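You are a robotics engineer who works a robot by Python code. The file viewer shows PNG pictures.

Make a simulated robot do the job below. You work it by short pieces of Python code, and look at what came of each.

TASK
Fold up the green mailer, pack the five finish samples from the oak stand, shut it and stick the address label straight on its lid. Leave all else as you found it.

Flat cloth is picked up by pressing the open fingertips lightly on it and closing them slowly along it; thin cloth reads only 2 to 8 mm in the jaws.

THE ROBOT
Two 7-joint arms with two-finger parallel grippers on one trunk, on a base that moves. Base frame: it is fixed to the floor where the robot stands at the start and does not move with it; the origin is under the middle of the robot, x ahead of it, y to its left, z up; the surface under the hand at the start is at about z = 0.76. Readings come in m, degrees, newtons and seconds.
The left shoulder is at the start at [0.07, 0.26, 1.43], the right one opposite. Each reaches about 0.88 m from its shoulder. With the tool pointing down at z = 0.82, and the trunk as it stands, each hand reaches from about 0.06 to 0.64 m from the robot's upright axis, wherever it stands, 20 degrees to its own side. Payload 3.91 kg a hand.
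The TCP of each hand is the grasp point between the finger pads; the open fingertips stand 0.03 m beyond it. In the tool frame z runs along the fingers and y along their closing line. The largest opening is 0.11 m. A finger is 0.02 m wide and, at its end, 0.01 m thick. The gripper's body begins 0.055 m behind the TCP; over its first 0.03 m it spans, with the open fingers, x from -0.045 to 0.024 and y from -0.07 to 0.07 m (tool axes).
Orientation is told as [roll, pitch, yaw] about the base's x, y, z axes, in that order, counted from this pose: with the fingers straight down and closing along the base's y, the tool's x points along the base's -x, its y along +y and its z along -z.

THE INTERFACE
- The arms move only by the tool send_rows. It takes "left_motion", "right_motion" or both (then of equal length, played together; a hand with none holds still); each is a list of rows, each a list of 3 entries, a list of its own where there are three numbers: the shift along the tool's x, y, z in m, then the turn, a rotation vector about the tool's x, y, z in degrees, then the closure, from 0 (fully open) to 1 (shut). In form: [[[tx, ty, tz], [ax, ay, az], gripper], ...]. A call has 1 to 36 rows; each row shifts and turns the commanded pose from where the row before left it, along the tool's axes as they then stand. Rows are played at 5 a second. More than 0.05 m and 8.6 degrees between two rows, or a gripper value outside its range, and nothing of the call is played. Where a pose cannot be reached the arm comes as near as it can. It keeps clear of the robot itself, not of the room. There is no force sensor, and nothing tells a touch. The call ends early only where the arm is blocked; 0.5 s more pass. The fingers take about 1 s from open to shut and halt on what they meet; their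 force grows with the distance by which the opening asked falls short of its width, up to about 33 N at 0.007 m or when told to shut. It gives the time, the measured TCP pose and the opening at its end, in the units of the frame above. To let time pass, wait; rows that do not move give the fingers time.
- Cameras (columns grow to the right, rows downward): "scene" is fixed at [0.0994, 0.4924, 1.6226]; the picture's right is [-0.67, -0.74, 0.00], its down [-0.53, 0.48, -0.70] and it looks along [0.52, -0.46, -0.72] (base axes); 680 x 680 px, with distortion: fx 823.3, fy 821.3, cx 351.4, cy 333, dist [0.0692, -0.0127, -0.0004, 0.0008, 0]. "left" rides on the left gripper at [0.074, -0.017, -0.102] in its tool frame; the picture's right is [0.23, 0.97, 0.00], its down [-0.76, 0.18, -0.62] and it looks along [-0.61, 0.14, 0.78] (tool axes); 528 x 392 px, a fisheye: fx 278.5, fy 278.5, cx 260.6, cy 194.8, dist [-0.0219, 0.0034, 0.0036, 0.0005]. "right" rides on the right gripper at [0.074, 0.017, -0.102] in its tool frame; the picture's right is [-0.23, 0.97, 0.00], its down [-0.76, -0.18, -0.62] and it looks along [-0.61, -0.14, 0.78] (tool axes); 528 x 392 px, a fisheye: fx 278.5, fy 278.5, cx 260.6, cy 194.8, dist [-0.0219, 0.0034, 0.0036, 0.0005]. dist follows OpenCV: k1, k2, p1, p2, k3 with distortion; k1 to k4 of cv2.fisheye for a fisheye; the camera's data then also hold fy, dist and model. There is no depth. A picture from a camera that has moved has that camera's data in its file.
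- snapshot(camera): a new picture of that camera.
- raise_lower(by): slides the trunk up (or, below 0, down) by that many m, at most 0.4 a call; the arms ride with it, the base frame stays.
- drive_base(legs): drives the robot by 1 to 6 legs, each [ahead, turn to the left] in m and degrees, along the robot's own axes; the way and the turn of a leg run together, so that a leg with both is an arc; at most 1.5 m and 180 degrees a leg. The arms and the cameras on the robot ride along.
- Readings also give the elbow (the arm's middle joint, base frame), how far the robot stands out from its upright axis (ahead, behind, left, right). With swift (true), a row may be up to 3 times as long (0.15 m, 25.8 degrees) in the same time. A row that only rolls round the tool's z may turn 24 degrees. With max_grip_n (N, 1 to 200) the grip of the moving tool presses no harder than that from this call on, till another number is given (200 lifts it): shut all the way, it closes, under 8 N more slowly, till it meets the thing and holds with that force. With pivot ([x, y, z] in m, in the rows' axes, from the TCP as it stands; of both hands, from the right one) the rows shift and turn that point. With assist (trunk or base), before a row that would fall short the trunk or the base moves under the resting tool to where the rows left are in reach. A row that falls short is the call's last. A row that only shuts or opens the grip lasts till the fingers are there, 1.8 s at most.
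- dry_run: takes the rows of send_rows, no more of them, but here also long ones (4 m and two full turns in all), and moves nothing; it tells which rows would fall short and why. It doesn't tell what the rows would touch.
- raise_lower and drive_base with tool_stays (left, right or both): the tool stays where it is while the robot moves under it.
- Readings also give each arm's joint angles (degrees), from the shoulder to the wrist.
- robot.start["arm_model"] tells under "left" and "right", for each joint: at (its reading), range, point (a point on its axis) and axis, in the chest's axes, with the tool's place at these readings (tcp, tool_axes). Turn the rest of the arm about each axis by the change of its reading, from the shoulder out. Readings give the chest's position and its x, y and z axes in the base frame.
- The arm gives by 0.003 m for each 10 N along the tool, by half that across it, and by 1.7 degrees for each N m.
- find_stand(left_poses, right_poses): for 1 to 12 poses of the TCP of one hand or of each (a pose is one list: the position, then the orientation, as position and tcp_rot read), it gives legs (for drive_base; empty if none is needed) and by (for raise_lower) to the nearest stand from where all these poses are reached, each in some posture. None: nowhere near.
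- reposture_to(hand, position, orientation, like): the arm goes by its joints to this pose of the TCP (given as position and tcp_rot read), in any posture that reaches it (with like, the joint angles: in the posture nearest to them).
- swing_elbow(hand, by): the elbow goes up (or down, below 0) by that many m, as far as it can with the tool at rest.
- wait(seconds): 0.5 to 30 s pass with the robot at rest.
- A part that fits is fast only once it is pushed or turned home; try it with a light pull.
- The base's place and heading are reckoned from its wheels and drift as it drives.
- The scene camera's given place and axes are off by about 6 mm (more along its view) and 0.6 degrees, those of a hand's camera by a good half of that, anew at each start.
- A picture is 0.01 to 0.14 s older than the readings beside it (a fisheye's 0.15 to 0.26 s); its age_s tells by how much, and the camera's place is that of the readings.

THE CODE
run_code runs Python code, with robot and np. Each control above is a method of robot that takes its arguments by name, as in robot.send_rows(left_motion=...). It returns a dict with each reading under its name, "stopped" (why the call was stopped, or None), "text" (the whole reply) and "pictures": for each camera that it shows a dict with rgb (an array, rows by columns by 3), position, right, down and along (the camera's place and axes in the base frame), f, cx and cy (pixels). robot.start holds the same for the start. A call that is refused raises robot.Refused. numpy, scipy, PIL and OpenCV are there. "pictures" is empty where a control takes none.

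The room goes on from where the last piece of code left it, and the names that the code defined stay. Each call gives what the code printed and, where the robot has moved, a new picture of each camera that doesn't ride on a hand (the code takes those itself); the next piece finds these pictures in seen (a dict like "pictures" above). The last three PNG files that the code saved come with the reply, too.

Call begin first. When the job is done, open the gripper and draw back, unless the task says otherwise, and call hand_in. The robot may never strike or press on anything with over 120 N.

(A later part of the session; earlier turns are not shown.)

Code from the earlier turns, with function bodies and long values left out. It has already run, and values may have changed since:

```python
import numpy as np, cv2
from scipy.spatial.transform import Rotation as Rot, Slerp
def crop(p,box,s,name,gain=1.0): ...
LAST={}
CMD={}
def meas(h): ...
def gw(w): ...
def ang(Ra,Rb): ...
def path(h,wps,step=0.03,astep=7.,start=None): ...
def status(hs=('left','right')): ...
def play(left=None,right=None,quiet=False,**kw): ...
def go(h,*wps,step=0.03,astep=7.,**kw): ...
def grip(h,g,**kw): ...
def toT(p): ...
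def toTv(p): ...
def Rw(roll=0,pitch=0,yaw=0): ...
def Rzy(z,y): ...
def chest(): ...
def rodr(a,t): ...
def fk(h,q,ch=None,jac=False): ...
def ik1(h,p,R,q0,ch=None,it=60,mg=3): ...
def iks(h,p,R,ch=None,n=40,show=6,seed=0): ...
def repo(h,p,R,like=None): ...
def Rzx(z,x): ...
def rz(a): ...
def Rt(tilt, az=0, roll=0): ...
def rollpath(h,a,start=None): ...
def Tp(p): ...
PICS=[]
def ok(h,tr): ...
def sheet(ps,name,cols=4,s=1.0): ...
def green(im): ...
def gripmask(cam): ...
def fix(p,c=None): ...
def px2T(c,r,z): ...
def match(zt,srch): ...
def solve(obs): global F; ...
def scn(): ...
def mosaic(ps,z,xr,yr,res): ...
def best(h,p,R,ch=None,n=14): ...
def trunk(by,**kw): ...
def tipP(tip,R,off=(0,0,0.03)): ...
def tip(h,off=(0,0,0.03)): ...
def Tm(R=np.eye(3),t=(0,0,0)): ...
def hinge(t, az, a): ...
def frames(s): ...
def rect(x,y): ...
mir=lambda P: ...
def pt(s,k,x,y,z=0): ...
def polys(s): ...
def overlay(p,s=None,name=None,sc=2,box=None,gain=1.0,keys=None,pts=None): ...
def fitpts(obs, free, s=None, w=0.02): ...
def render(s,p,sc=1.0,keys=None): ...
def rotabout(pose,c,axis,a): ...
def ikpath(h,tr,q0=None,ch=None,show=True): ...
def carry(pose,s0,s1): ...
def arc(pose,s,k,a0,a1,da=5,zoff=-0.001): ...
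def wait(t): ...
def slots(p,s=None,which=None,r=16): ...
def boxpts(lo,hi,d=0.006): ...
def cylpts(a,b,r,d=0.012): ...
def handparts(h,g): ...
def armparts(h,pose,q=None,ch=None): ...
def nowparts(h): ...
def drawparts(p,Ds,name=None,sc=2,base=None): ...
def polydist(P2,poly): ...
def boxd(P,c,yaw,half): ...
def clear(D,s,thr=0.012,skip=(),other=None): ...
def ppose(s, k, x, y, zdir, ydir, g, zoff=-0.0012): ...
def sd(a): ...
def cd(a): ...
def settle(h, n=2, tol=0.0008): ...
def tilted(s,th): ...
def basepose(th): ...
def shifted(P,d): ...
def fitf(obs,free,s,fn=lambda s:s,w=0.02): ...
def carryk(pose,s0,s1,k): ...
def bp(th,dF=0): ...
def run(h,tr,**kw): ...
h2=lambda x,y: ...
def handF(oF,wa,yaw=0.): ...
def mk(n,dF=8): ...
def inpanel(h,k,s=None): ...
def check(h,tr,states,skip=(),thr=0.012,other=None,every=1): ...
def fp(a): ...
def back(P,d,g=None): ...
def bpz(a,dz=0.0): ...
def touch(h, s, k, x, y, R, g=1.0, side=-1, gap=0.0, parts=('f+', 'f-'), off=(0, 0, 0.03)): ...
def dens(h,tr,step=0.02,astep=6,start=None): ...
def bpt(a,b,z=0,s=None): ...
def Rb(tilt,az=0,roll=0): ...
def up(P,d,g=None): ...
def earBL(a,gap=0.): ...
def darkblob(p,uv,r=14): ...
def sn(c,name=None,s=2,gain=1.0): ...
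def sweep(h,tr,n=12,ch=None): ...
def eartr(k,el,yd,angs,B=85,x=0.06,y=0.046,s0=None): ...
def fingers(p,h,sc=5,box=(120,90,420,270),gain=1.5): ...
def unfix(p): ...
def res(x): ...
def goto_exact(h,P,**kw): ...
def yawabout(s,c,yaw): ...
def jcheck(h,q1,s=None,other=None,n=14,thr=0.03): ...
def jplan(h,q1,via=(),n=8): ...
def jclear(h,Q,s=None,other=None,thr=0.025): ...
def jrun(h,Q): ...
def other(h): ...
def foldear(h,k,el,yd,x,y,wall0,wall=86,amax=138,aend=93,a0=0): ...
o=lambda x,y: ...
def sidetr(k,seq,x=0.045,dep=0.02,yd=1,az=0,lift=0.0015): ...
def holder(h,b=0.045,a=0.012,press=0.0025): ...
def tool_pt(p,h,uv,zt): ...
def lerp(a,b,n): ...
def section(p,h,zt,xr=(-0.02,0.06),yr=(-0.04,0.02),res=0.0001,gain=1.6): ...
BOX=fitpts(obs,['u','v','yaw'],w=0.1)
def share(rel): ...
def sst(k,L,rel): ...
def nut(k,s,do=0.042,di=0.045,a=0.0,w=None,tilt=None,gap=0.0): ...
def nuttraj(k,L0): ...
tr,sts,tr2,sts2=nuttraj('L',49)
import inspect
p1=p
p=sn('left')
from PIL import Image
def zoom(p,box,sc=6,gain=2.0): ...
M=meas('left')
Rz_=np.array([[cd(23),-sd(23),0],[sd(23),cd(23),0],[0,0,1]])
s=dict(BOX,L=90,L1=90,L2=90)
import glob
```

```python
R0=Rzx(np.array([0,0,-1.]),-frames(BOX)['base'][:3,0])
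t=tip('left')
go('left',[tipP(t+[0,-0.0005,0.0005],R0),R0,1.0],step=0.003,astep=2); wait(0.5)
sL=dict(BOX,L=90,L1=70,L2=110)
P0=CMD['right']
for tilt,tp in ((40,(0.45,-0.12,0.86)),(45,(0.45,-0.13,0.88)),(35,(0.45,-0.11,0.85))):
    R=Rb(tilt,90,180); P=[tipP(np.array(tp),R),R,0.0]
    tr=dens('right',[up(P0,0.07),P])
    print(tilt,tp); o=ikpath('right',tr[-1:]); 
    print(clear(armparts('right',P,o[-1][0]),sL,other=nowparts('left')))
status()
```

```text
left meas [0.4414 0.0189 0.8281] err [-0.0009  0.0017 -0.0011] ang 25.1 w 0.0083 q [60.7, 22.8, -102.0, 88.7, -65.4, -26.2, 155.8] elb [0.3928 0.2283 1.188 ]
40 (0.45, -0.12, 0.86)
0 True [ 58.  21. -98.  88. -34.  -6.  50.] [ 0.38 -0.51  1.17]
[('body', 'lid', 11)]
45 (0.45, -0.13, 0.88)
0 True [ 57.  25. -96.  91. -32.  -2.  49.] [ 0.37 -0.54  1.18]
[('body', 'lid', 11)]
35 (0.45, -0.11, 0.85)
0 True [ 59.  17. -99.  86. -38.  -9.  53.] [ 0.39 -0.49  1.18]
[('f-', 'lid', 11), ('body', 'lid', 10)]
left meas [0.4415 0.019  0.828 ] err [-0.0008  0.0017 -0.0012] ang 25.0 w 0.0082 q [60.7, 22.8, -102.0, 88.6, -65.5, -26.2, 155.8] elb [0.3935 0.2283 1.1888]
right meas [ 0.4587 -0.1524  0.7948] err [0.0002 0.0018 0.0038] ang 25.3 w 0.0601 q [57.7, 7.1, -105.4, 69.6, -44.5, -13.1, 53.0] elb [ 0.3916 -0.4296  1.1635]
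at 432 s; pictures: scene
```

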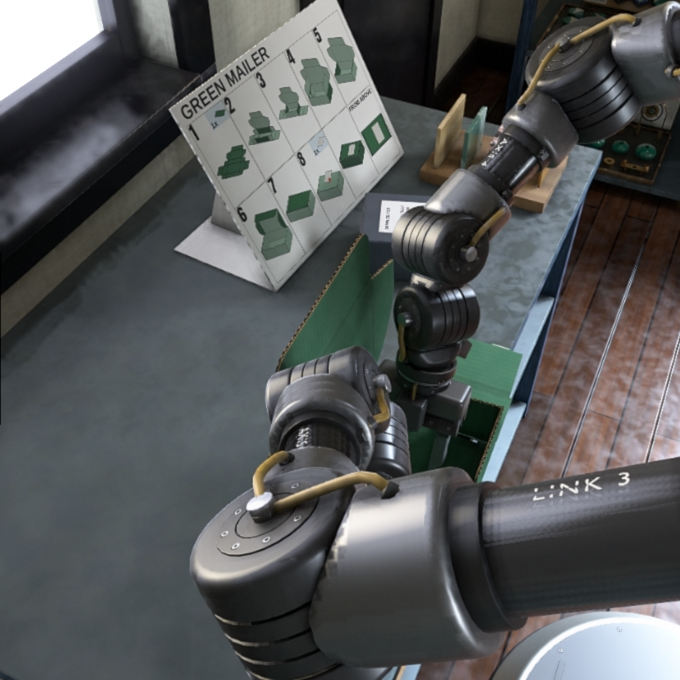

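```python
R0=np.diag([-1.,1.,-1.])
def rpy2R(rpy,_R=np.diag([-1.,1.,-1.])): return Rot.from_euler('xyz',rpy,degrees=True).as_matrix()@_R
def R2rpy(R,_R=np.diag([-1.,1.,-1.])): return Rot.from_matrix(R@_R.T).as_euler('xyz',degrees=True)
status()
p=sn('left','b.png',gain=1.8)
Pc=CMD['right']
R=Rb(40,90,180); P=[tipP(np.array((0.44,-0.10,0.855)),R),R,0.2]
tr=dens('right',[up(Pc,0.07),P])
print(clear(armparts('right',P,ikpath('right',tr[-1:])[-1][0]),sL,other=nowparts('left')))
run('right',tr); wait(0.5)
p=sn('right','a.png',gain=1.8)
```

```text
left meas [0.4415 0.019  0.828 ] err [-0.0008  0.0017 -0.0012] ang 0.5 w 0.0082 q [60.7, 22.8, -102.0, 88.6, -65.5, -26.2, 155.8] elb [0.3935 0.2283 1.1888]
right meas [ 0.4587 -0.1524  0.7948] err [0.0002 0.0018 0.0038] ang 0.3 w 0.0601 q [57.7, 7.1, -105.4, 69.6, -44.5, -13.1, 53.0] elb [ 0.3916 -0.4296  1.1635]
0 True [ 57.  18. -98.  87. -34.  -8.  51.] [ 0.38 -0.5   1.17]
[]
right meas [ 0.4421 -0.1197  0.8779] err [ 0.0013 -0.0004 -0.0001] ang 0.2 w 0.0884 q [56.8, 18.1, -98.1, 87.5, -33.7, -7.9, 51.1] elb [ 0.3803 -0.5009  1.1652]
at 435 s; pictures: scene, b.png, a.png
```

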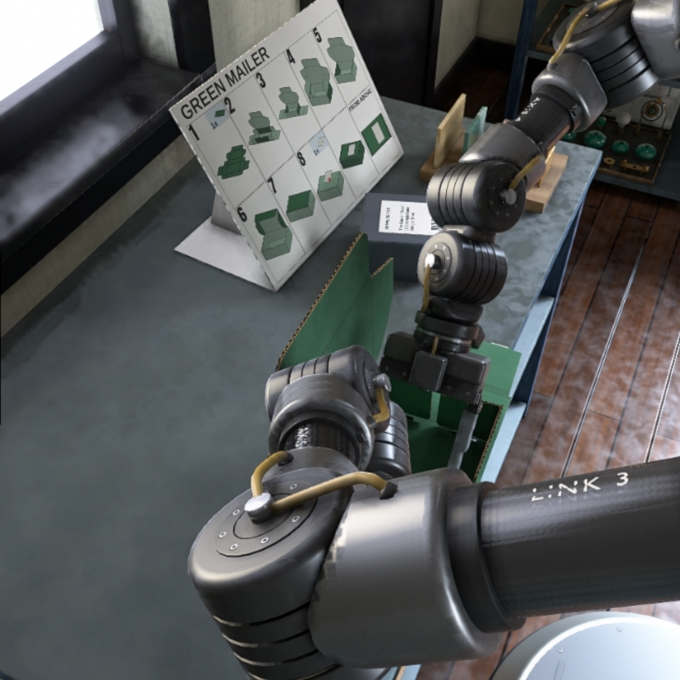

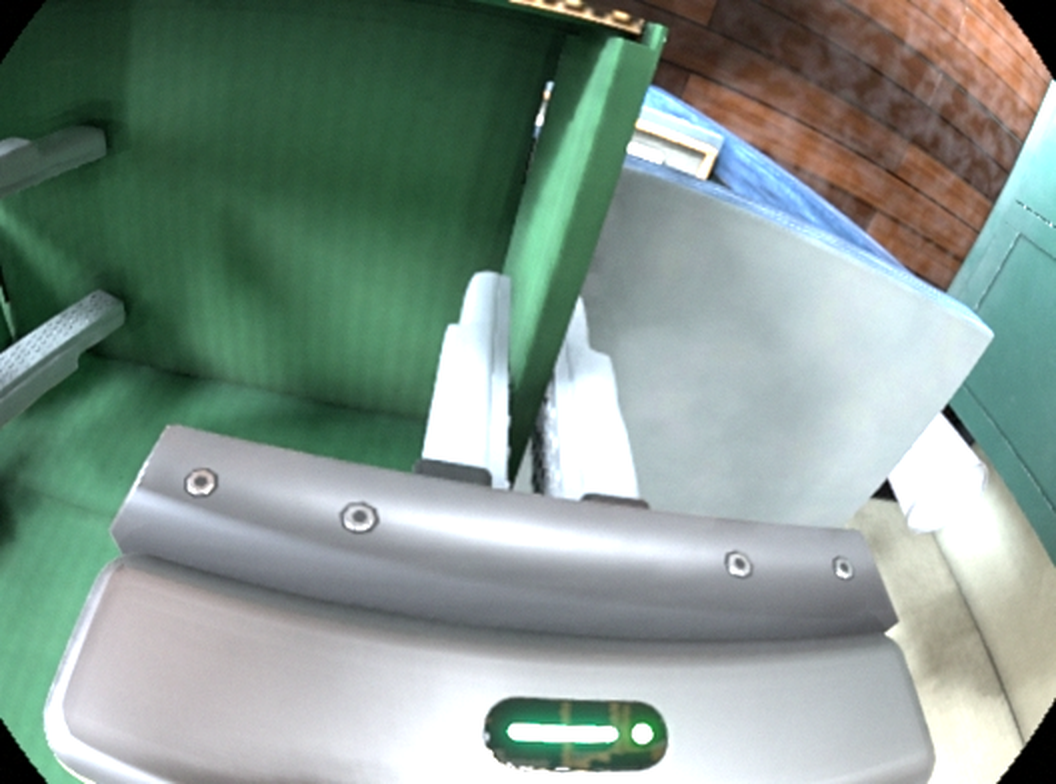

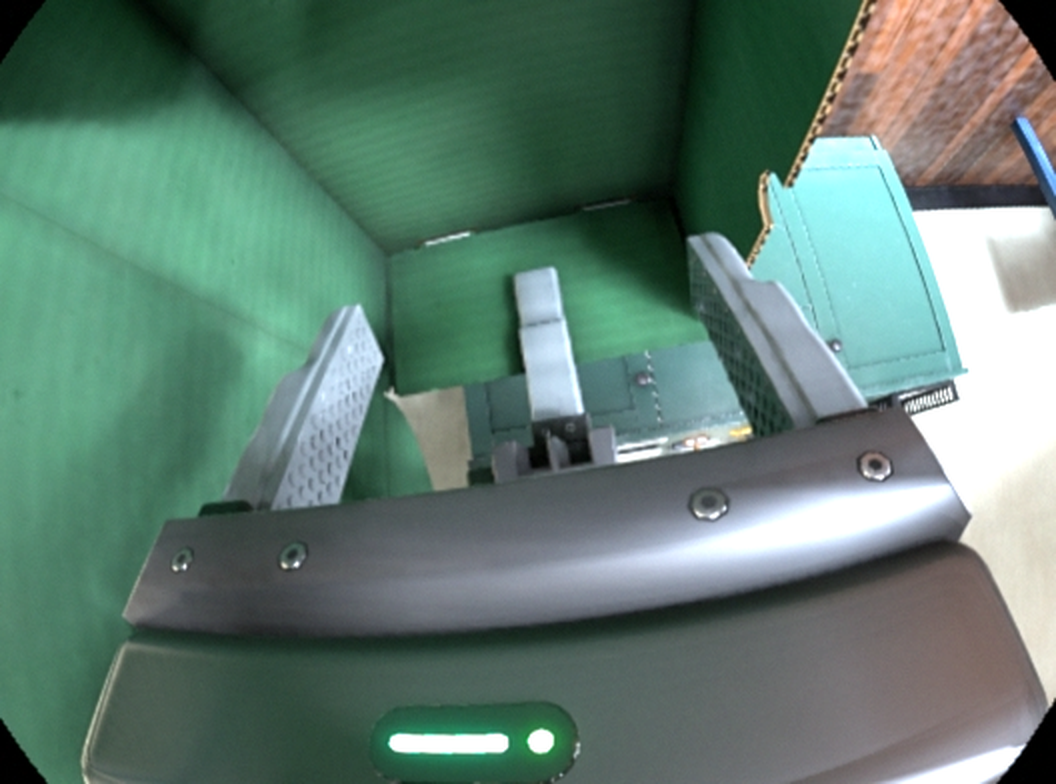

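```python
Image.fromarray(zoom(p,(185,85,350,140),7,2.5)[::-1,::-1]).save('a.png')
Image.fromarray(zoom(PICS[-2],(245,10,340,130),7,2.2)).save('b.png')
overlay(p,dict(BOX,L=90,L1=90,L2=90),'c.png',sc=4,box=(170,70,400,220),gain=2)
```

```text
at 435 s; pictures: a.png, b.png, c.png
```

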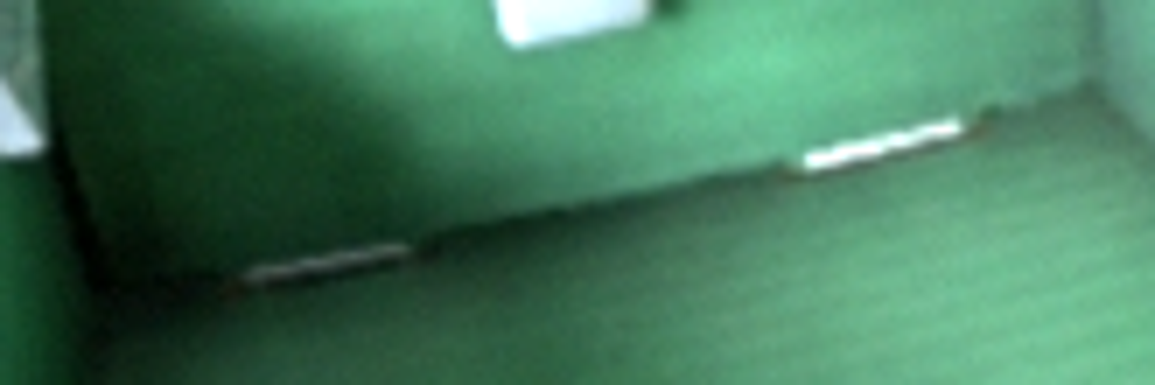

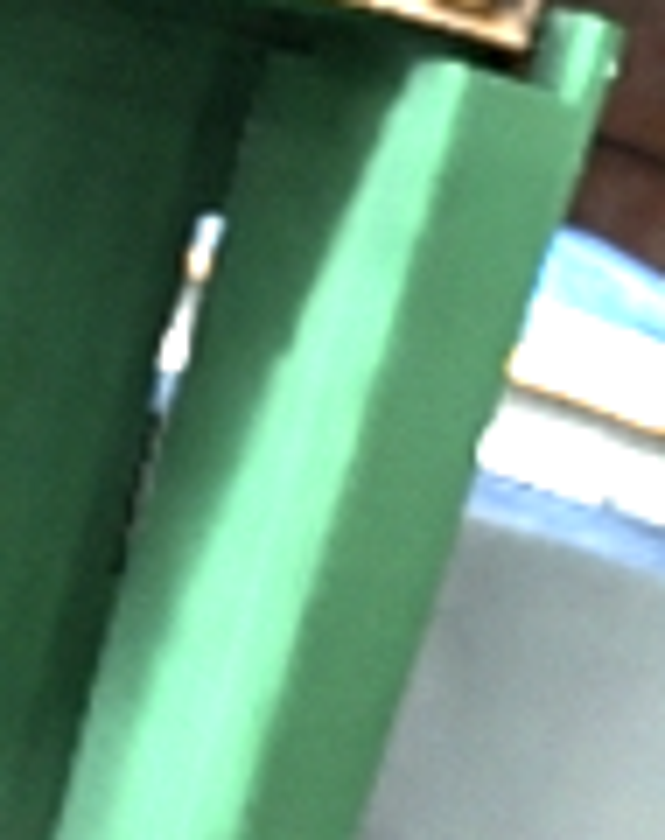

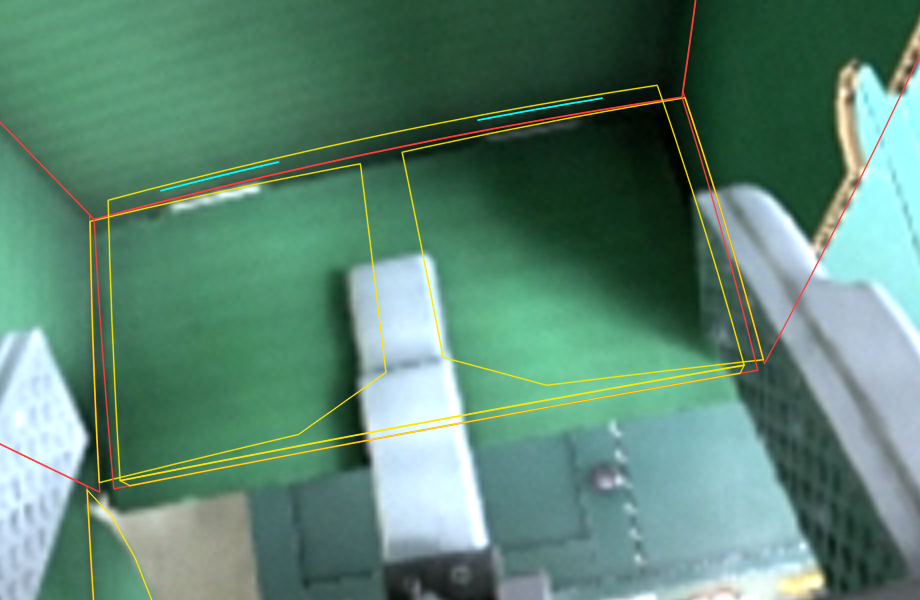

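```python
ims=[zoom(p,(185,85,350,200),4,2.2)[::-1,::-1]]
go('left',up(CMD['left'],-0.004),step=0.002); wait(0.5)
ims.append(zoom(sn('right'),(185,85,350,200),4,2.2)[::-1,::-1]); a1=sn('left')
grip('left',gw(0.014)); wait(0.6); status(['left'])
ims.append(zoom(sn('right'),(185,85,350,200),4,2.2)[::-1,::-1]); a2=sn('left')
grip('left',gw(0.024)); wait(0.6); status(['left'])
ims.append(zoom(sn('right'),(185,85,350,200),4,2.2)[::-1,::-1]); a3=sn('left')
Image.fromarray(np.vstack([np.hstack(ims[:2]),np.hstack(ims[2:])])).save('a.png')
Image.fromarray(np.hstack([zoom(a,(215,0,345,250),3,2.2) for a in (a1,a2,a3)])).save('b.png')
```

```text
left meas [0.4419 0.0178 0.8286] err [-0.0004  0.0005  0.0034] ang 0.3 w 0.0082 q [60.6, 22.7, -101.9, 88.4, -65.3, -26.2, 155.6] elb [0.3911 0.2263 1.1868]
left meas [0.442  0.0174 0.8259] err [-0.0003  0.0001  0.0007] ang 0.3 w 0.0127 q [60.3, 22.8, -101.8, 88.2, -64.7, -26.1, 154.9] elb [0.3922 0.2274 1.1852]
left meas [0.4422 0.0174 0.8259] err [-0.0001  0.0001  0.0007] ang 0.2 w 0.0127 q [60.3, 22.8, -101.9, 88.3, -64.7, -26.5, 155.1] elb [0.3926 0.229  1.1868]
left meas [0.442  0.0188 0.8257] err [-0.0003  0.0015  0.0005] ang 0.4 w 0.0235 q [60.3, 22.9, -101.9, 88.6, -64.7, -26.8, 155.3] elb [0.3905 0.2277 1.1872]
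left meas [0.442  0.0188 0.8257] err [-0.0003  0.0015  0.0005] ang 0.4 w 0.0235 q [60.3, 22.9, -101.9, 88.6, -64.7, -26.8, 155.3] elb [0.3905 0.2277 1.1872]
at 441 s; pictures: scene, a.png, b.png
```

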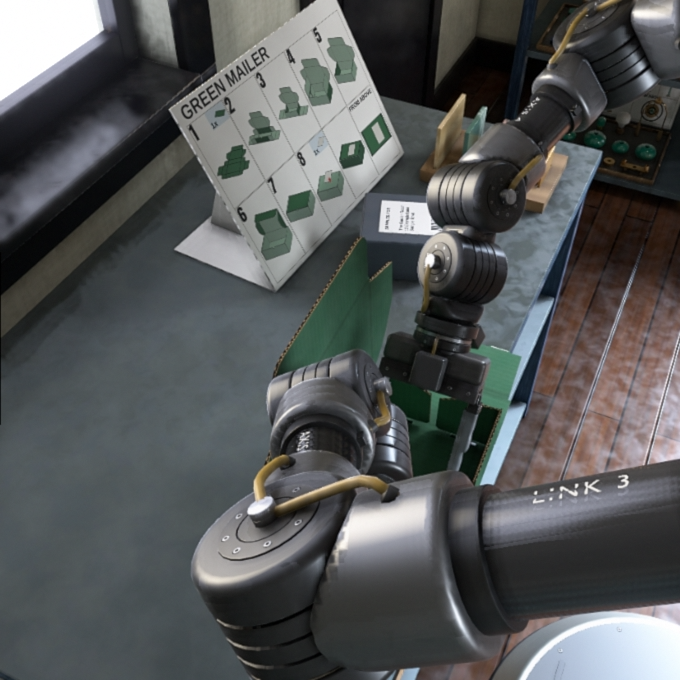

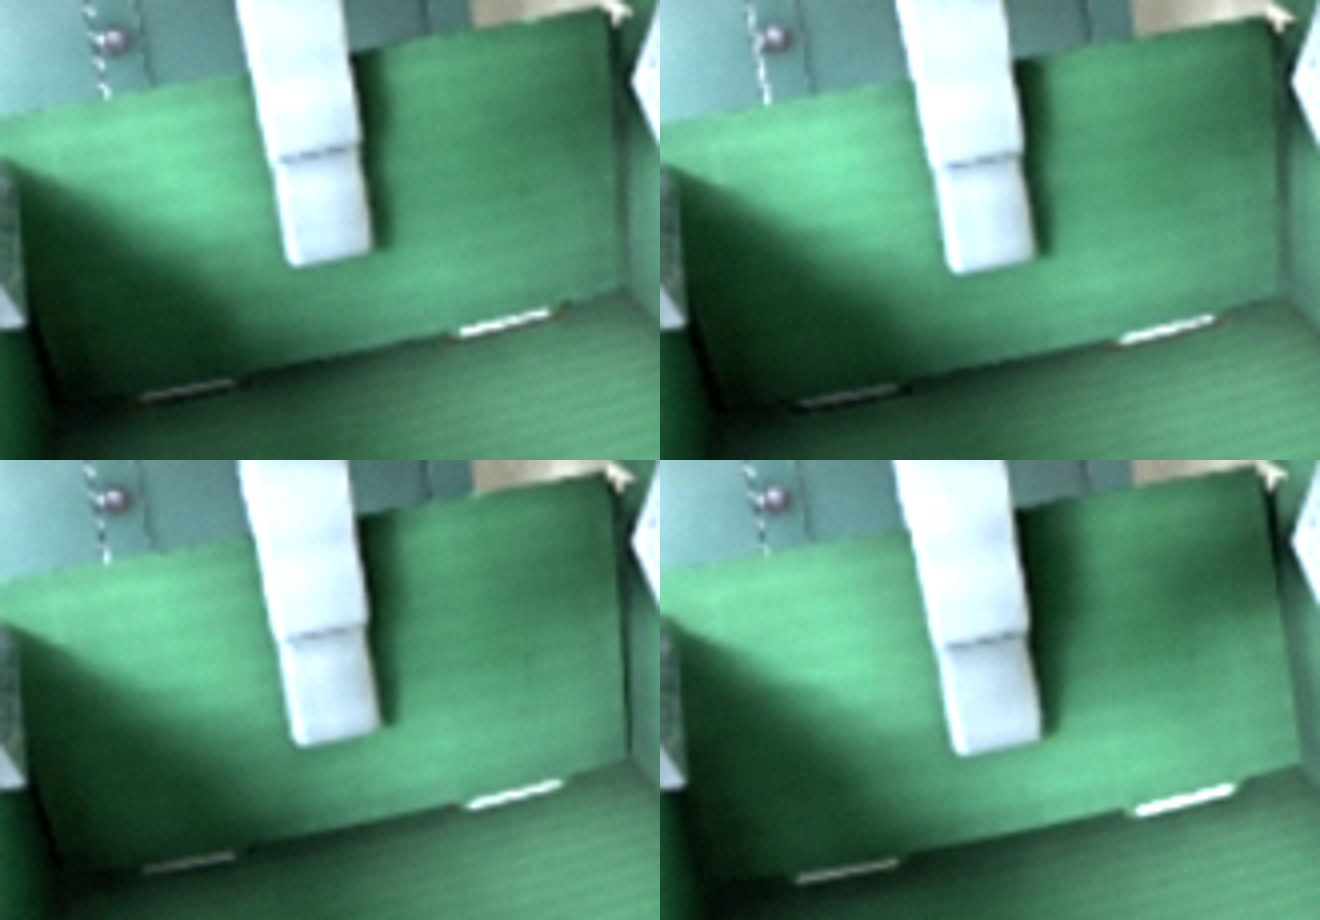

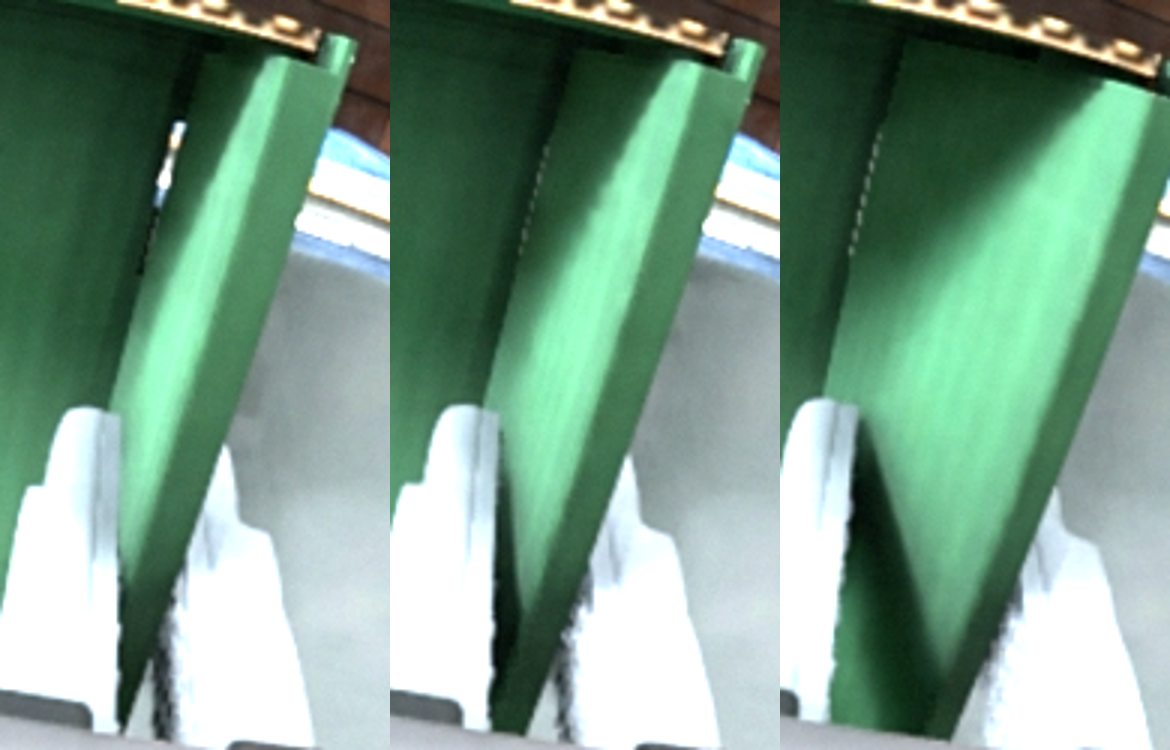

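```python
def pitchpose(tp,pitch,g):
    Ub=frames(BOX)['base'][:3,0]; z=Ub*sd(pitch)+np.array([0,0,-cd(pitch)]); R=Rzx(z,-Ub*cd(pitch)+np.array([0,0,-sd(pitch)]))
    return [tipP(np.array(tp,float),R),R,g]
P1=pitchpose((0.492,0.0195,0.797),30,gw(0.024))
tr=dens('left',[P1],0.008,4)
o=ikpath('left',tr)
print(clear(armparts('left',P1,o[-1][0]),sL,other=nowparts('right')))
print(ok('left',tr))
```

```text
0 True [  60.   23. -102.   90.  -63.  -31.  156.] [0.39 0.23 1.19]
1 True [  60.   24. -103.   92.  -61.  -35.  156.] [0.39 0.23 1.18]
2 True [  59.   24. -104.   93.  -59.  -39.  155.] [0.39 0.24 1.18]
3 True [  59.   25. -105.   94.  -56.  -44.  155.] [0.38 0.24 1.18]
4 True [  58.   25. -106.   95.  -53.  -48.  153.] [0.38 0.24 1.18]
5 True [  58.   25. -107.   96.  -48.  -52.  151.] [0.38 0.25 1.18]
6 True [  58.   26. -109.   97.  -43.  -56.  148.] [0.38 0.25 1.17]
7 True [  58.   26. -112.   97.  -37.  -60.  145.] [0.37 0.25 1.17]
[('f+', 'BL', 11), ('f+', 'L', 8), ('f+', 'L1', 9), ('f-', 'BL', 11), ('f-', 'L1', 7), ('f-', 'L2', 5)]
True
at 441 s; pictures: scene
```

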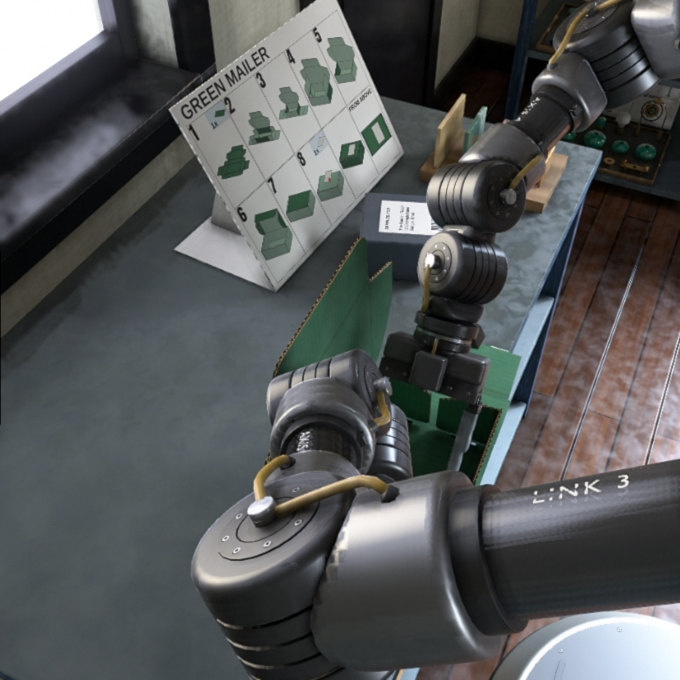

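```python
PVIEW=CMD['right']
H=holder('right',press=0.002)
run('right',dens('right',[up(H,0.07),up(H,0.008)],0.025,6)); go('right',H,step=0.003)
run('left',tr)
grip('left',gw(0.014)); grip('left',1.0,max_grip_n=10); wait(0.5); status()
p=sn('left','a.png',gain=1.6)
```

```text
right meas [ 0.4598 -0.1574  0.7995] err [-0.0004  0.0019 -0.0013] ang 0.2 w 0.0604 q [58.6, 7.8, -106.1, 71.1, -44.6, -12.9, 54.0] elb [ 0.3962 -0.4333  1.1629]
right meas [ 0.4606 -0.1575  0.7948] err [0.0004 0.0018 0.002 ] ang 0.2 w 0.0604 q [58.1, 7.7, -106.3, 70.1, -44.0, -12.6, 53.2] elb [ 0.3907 -0.4324  1.1665]
left meas [0.4772 0.0183 0.8223] err [ 0.0002 -0.0006 -0.0007] ang 0.2 w 0.024 q [58.3, 25.7, -112.5, 97.3, -36.6, -59.6, 145.8] elb [0.3771 0.2465 1.1769]
left meas [0.4759 0.0201 0.8234] err [-0.0011  0.0012  0.0004] ang 0.2 w 0.0148 q [58.5, 25.9, -112.9, 97.4, -35.9, -59.5, 145.3] elb [0.3756 0.2522 1.1739]
left meas [0.4749 0.0211 0.8231] err [-0.0021  0.0022  0.0001] ang 0.4 w 0.0116 q [58.5, 26.1, -113.1, 97.6, -35.4, -59.5, 145.0] elb [0.3762 0.25   1.1781]
left meas [0.4748 0.0213 0.8231] err [-0.0023  0.0024  0.0001] ang 0.4 w 0.0112 q [58.6, 26.2, -113.2, 97.7, -35.2, -59.4, 145.0] elb [0.3762 0.25   1.1781]
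right meas [ 0.46   -0.159   0.7945] err [-0.0001  0.0003  0.0017] ang 0.4 w 0.0602 q [58.2, 7.8, -106.3, 70.2, -44.4, -12.7, 53.3] elb [ 0.3923 -0.4313  1.1652]
at 447 s; pictures: scene, a.png
```

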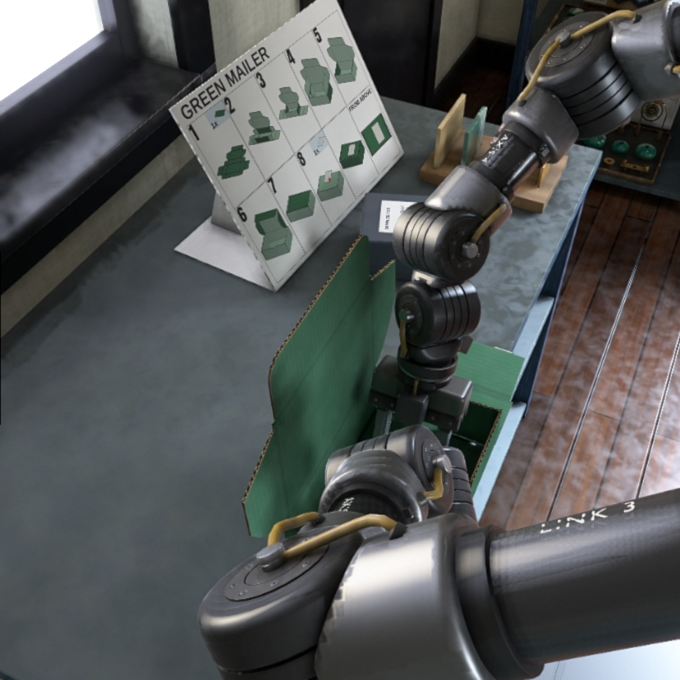

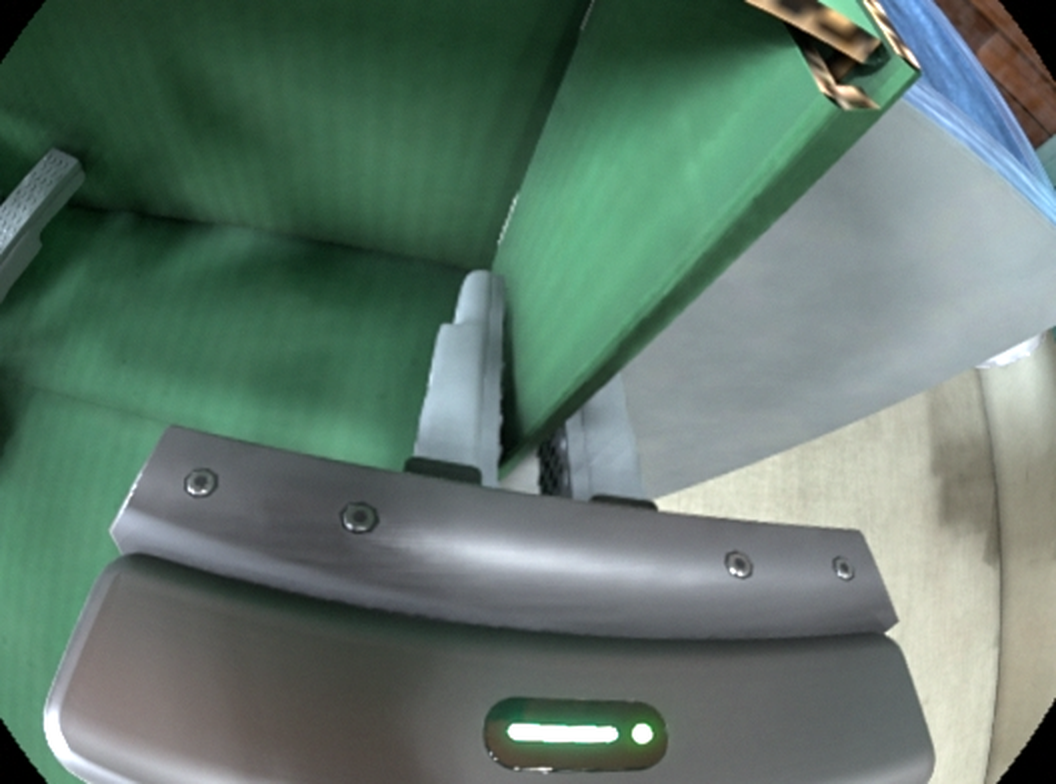

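```python
run('right',dens('right',[up(H,0.07),PVIEW],0.025,6),max_grip_n=200)
grip('left',1.0,max_grip_n=200); wait(0.5); status()
pl=sn('left','a.png',gain=1.6); pr=sn('right')
Image.fromarray(zoom(pr,(185,85,350,240),6,2.2)[::-1,::-1]).save('b.png')
```

```text
right meas [ 0.44   -0.1192  0.8787] err [-0.0008  0.0001  0.0007] ang 0.3 w 0.0878 q [56.6, 18.2, -97.5, 88.2, -34.3, -8.6, 51.3] elb [ 0.3795 -0.4984  1.1634]
left meas [0.4765 0.0193 0.8231] err [-0.0005  0.0004  0.0001] ang 0.3 w 0.0089 q [58.4, 25.8, -112.4, 97.4, -36.8, -59.4, 145.6] elb [0.3744 0.2467 1.1752]
left meas [0.4765 0.0192 0.8231] err [-0.0005  0.0003  0.0001] ang 0.3 w 0.0089 q [58.4, 25.8, -112.4, 97.4, -36.8, -59.4, 145.6] elb [0.3744 0.2467 1.1752]
right meas [ 0.4402 -0.1191  0.8784] err [-0.0006  0.0002  0.0004] ang 0.3 w 0.0878 q [56.6, 18.2, -97.5, 88.1, -34.3, -8.6, 51.3] elb [ 0.3795 -0.4984  1.1634]
at 450 s; pictures: scene, a.png, b.png
```

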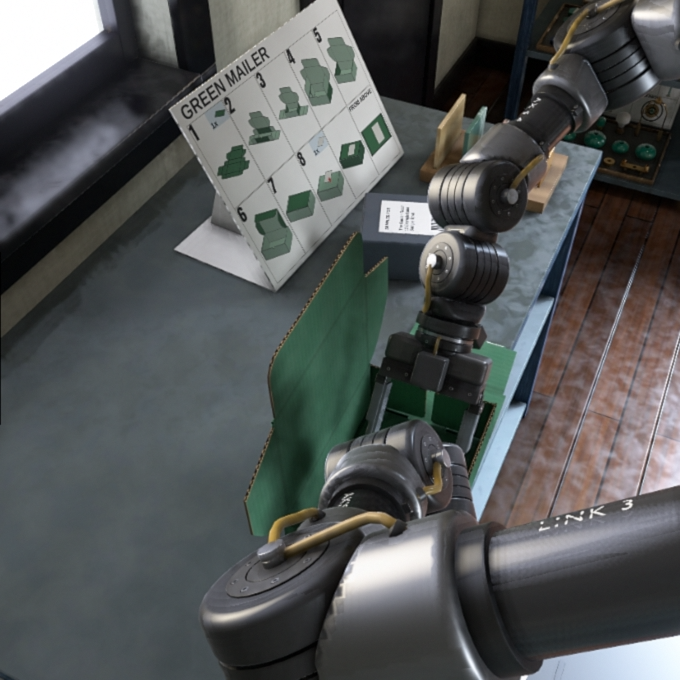

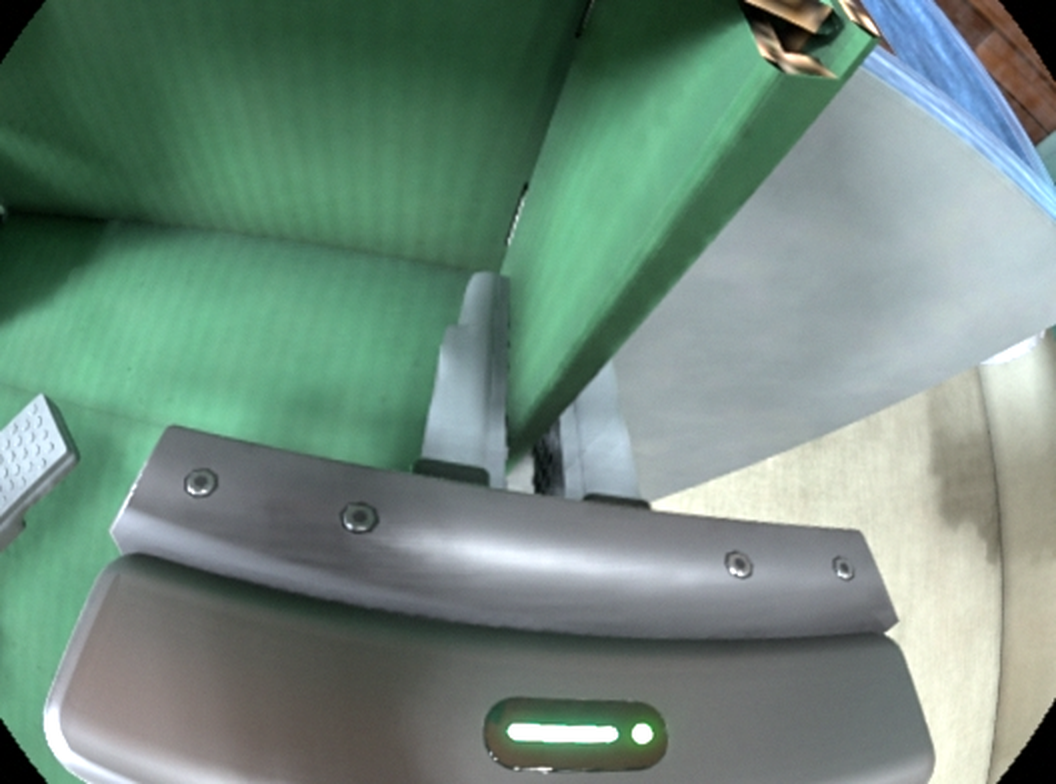

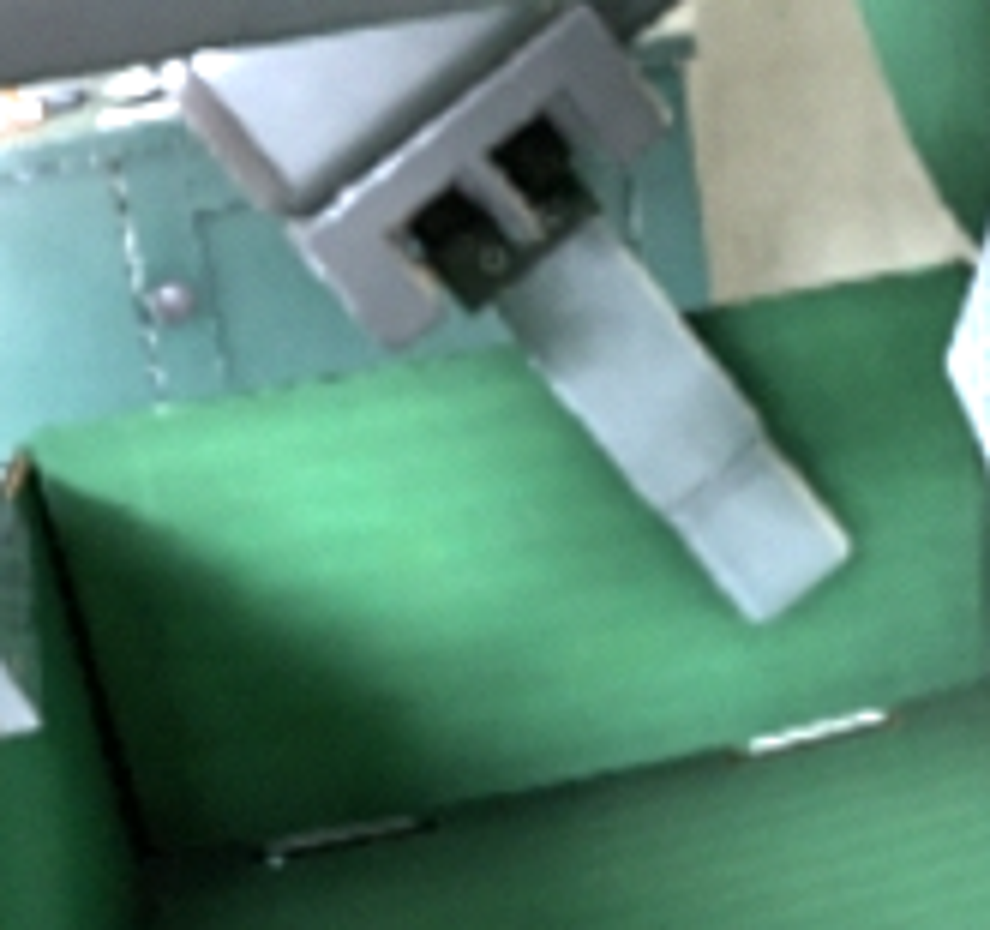

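```python
grip('left',1.0,max_grip_n=5); 
ims=[]
for i in range(5):
    play(left=path('left',[up(CMD['left'],-0.004)],0.002),quiet=True); wait(0.5)
    e=toTv(meas('left')[0]-CMD['left'][0]); print(i,tip('left').round(4),(e*1000).round(1),'ang %.1f'%ang(meas('left')[1],CMD['left'][1]),LAST['left_gripper_width'])
    ims.append(zoom(sn('right'),(185,85,350,200),3,2.2)[::-1,::-1])
    if e[2]>0.006: break
while len(ims)<6: ims.append(ims[-1]*0)
Image.fromarray(np.vstack([np.hstack(ims[:2]),np.hstack(ims[2:4]),np.hstack(ims[4:])])).save('b.png')
pl=sn('left','a.png',gain=1.6)
```

```text
left meas [0.4765 0.0192 0.8231] err [-0.0005  0.0003  0.0001] ang 0.3 w 0.0089 q [58.4, 25.8, -112.4, 97.4, -36.9, -59.4, 145.6] elb [0.3744 0.2467 1.1752]
0 [0.4914 0.0198 0.797 ] [-0.5  0.3  4. ] ang 0.3 0.0089
1 [0.4926 0.0188 0.7952] [ 0.5 -0.6  6.1] ang 0.4 0.0088
at 453 s; pictures: scene, b.png, a.png
```

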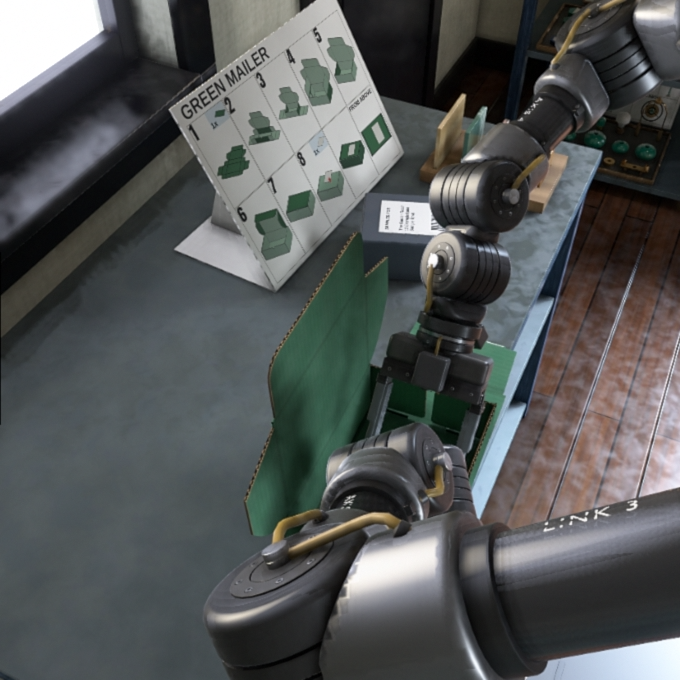

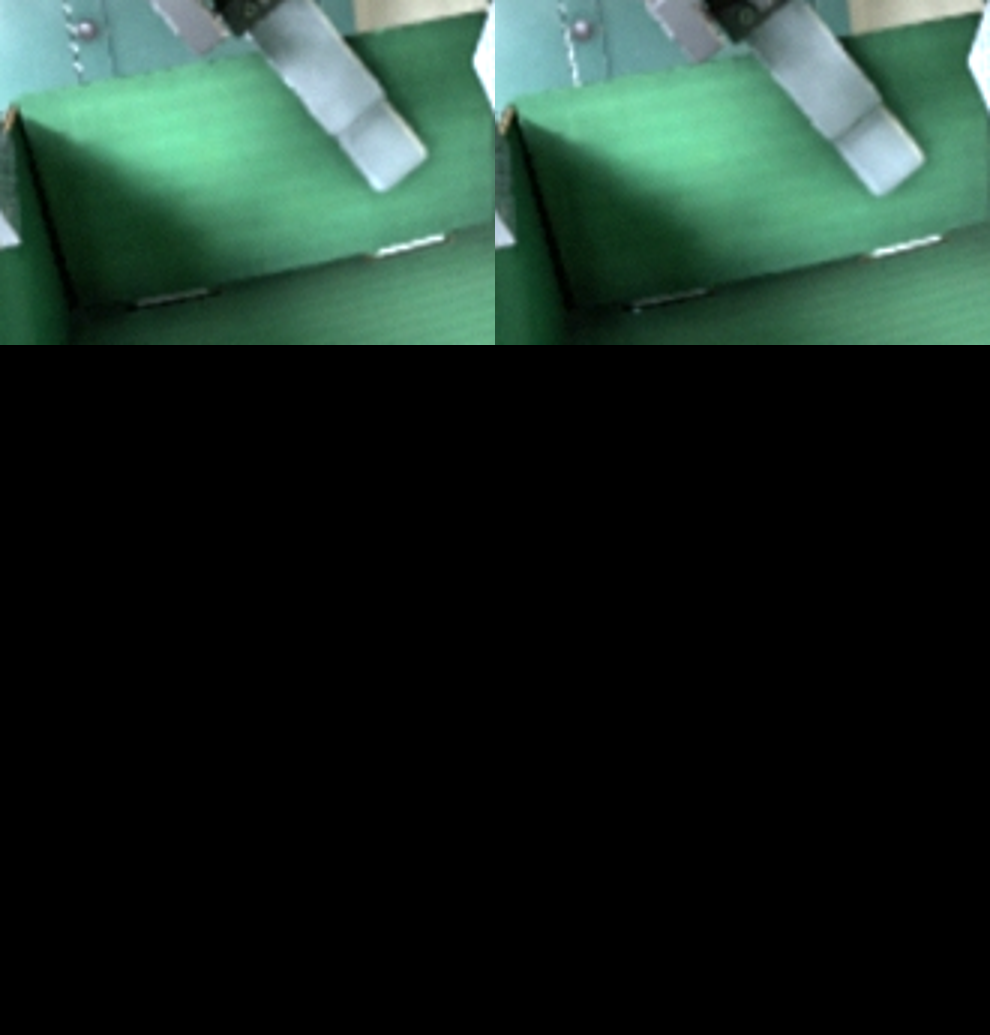

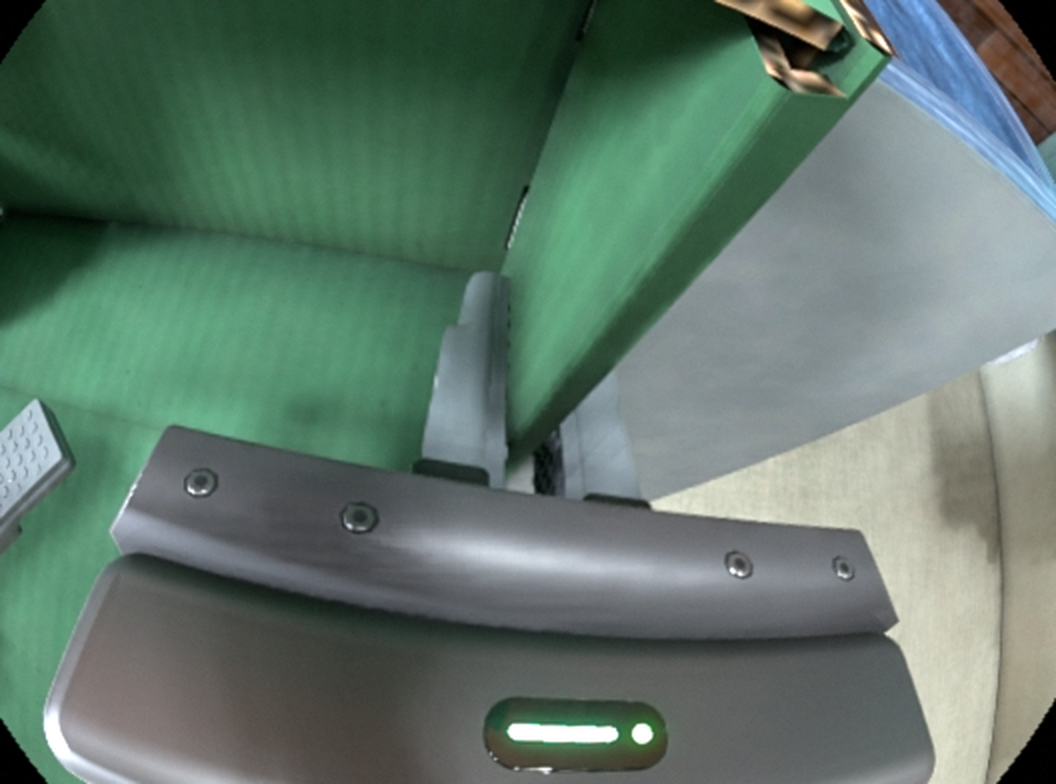

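```python
def rep(h,tag=''):
    e=toTv(meas(h)[0]-CMD[h][0]); print(tag,tip(h).round(4),(e*1000).round(1),'ang %.1f'%ang(meas(h)[1],CMD[h][1]),LAST[h+'_gripper_width']); return e
go('left',up(CMD['left'],0.004),step=0.002,quiet=True)
grip('left',gw(0.0135),quiet=True,max_grip_n=200); wait(0.5); rep('left')
ims=[zoom(sn('right'),(185,85,350,200),3,2.2)[::-1,::-1]]
for i in range(5):
    play(left=path('left',[up(CMD['left'],-0.003)],0.002),quiet=True); wait(0.5)
    e=rep('left',i)
    ims.append(zoom(sn('right'),(185,85,350,200),3,2.2)[::-1,::-1])
    if e[2]>0.003: break
while len(ims)<6: ims.append(ims[-1]*0)
Image.fromarray(np.vstack([np.hstack(ims[:2]),np.hstack(ims[2:4]),np.hstack(ims[4:])])).save('b.png')
pl=sn('left','a.png',gain=1.6)
```

```text
[0.4924 0.0194 0.7929] [ 0.4 -0.1 -0.1] ang 0.2 0.0114
0 [0.4925 0.0185 0.7897] [ 0.5 -0.9 -0.3] ang 0.2 0.0115
1 [0.4904 0.0193 0.7866] [-1.7 -0.1 -0.5] ang 0.2 0.0131
2 [0.4914 0.0195 0.7839] [-0.7 -0.  -0.2] ang 0.2 0.0135
3 [0.4918 0.0175 0.7815] [-0.1 -2.   0.5] ang 0.2 0.0133
4 [0.4911 0.0185 0.7815] [-0.8 -1.1  3.5] ang 0.3 0.0135
at 463 s; pictures: scene, b.png, a.png
```

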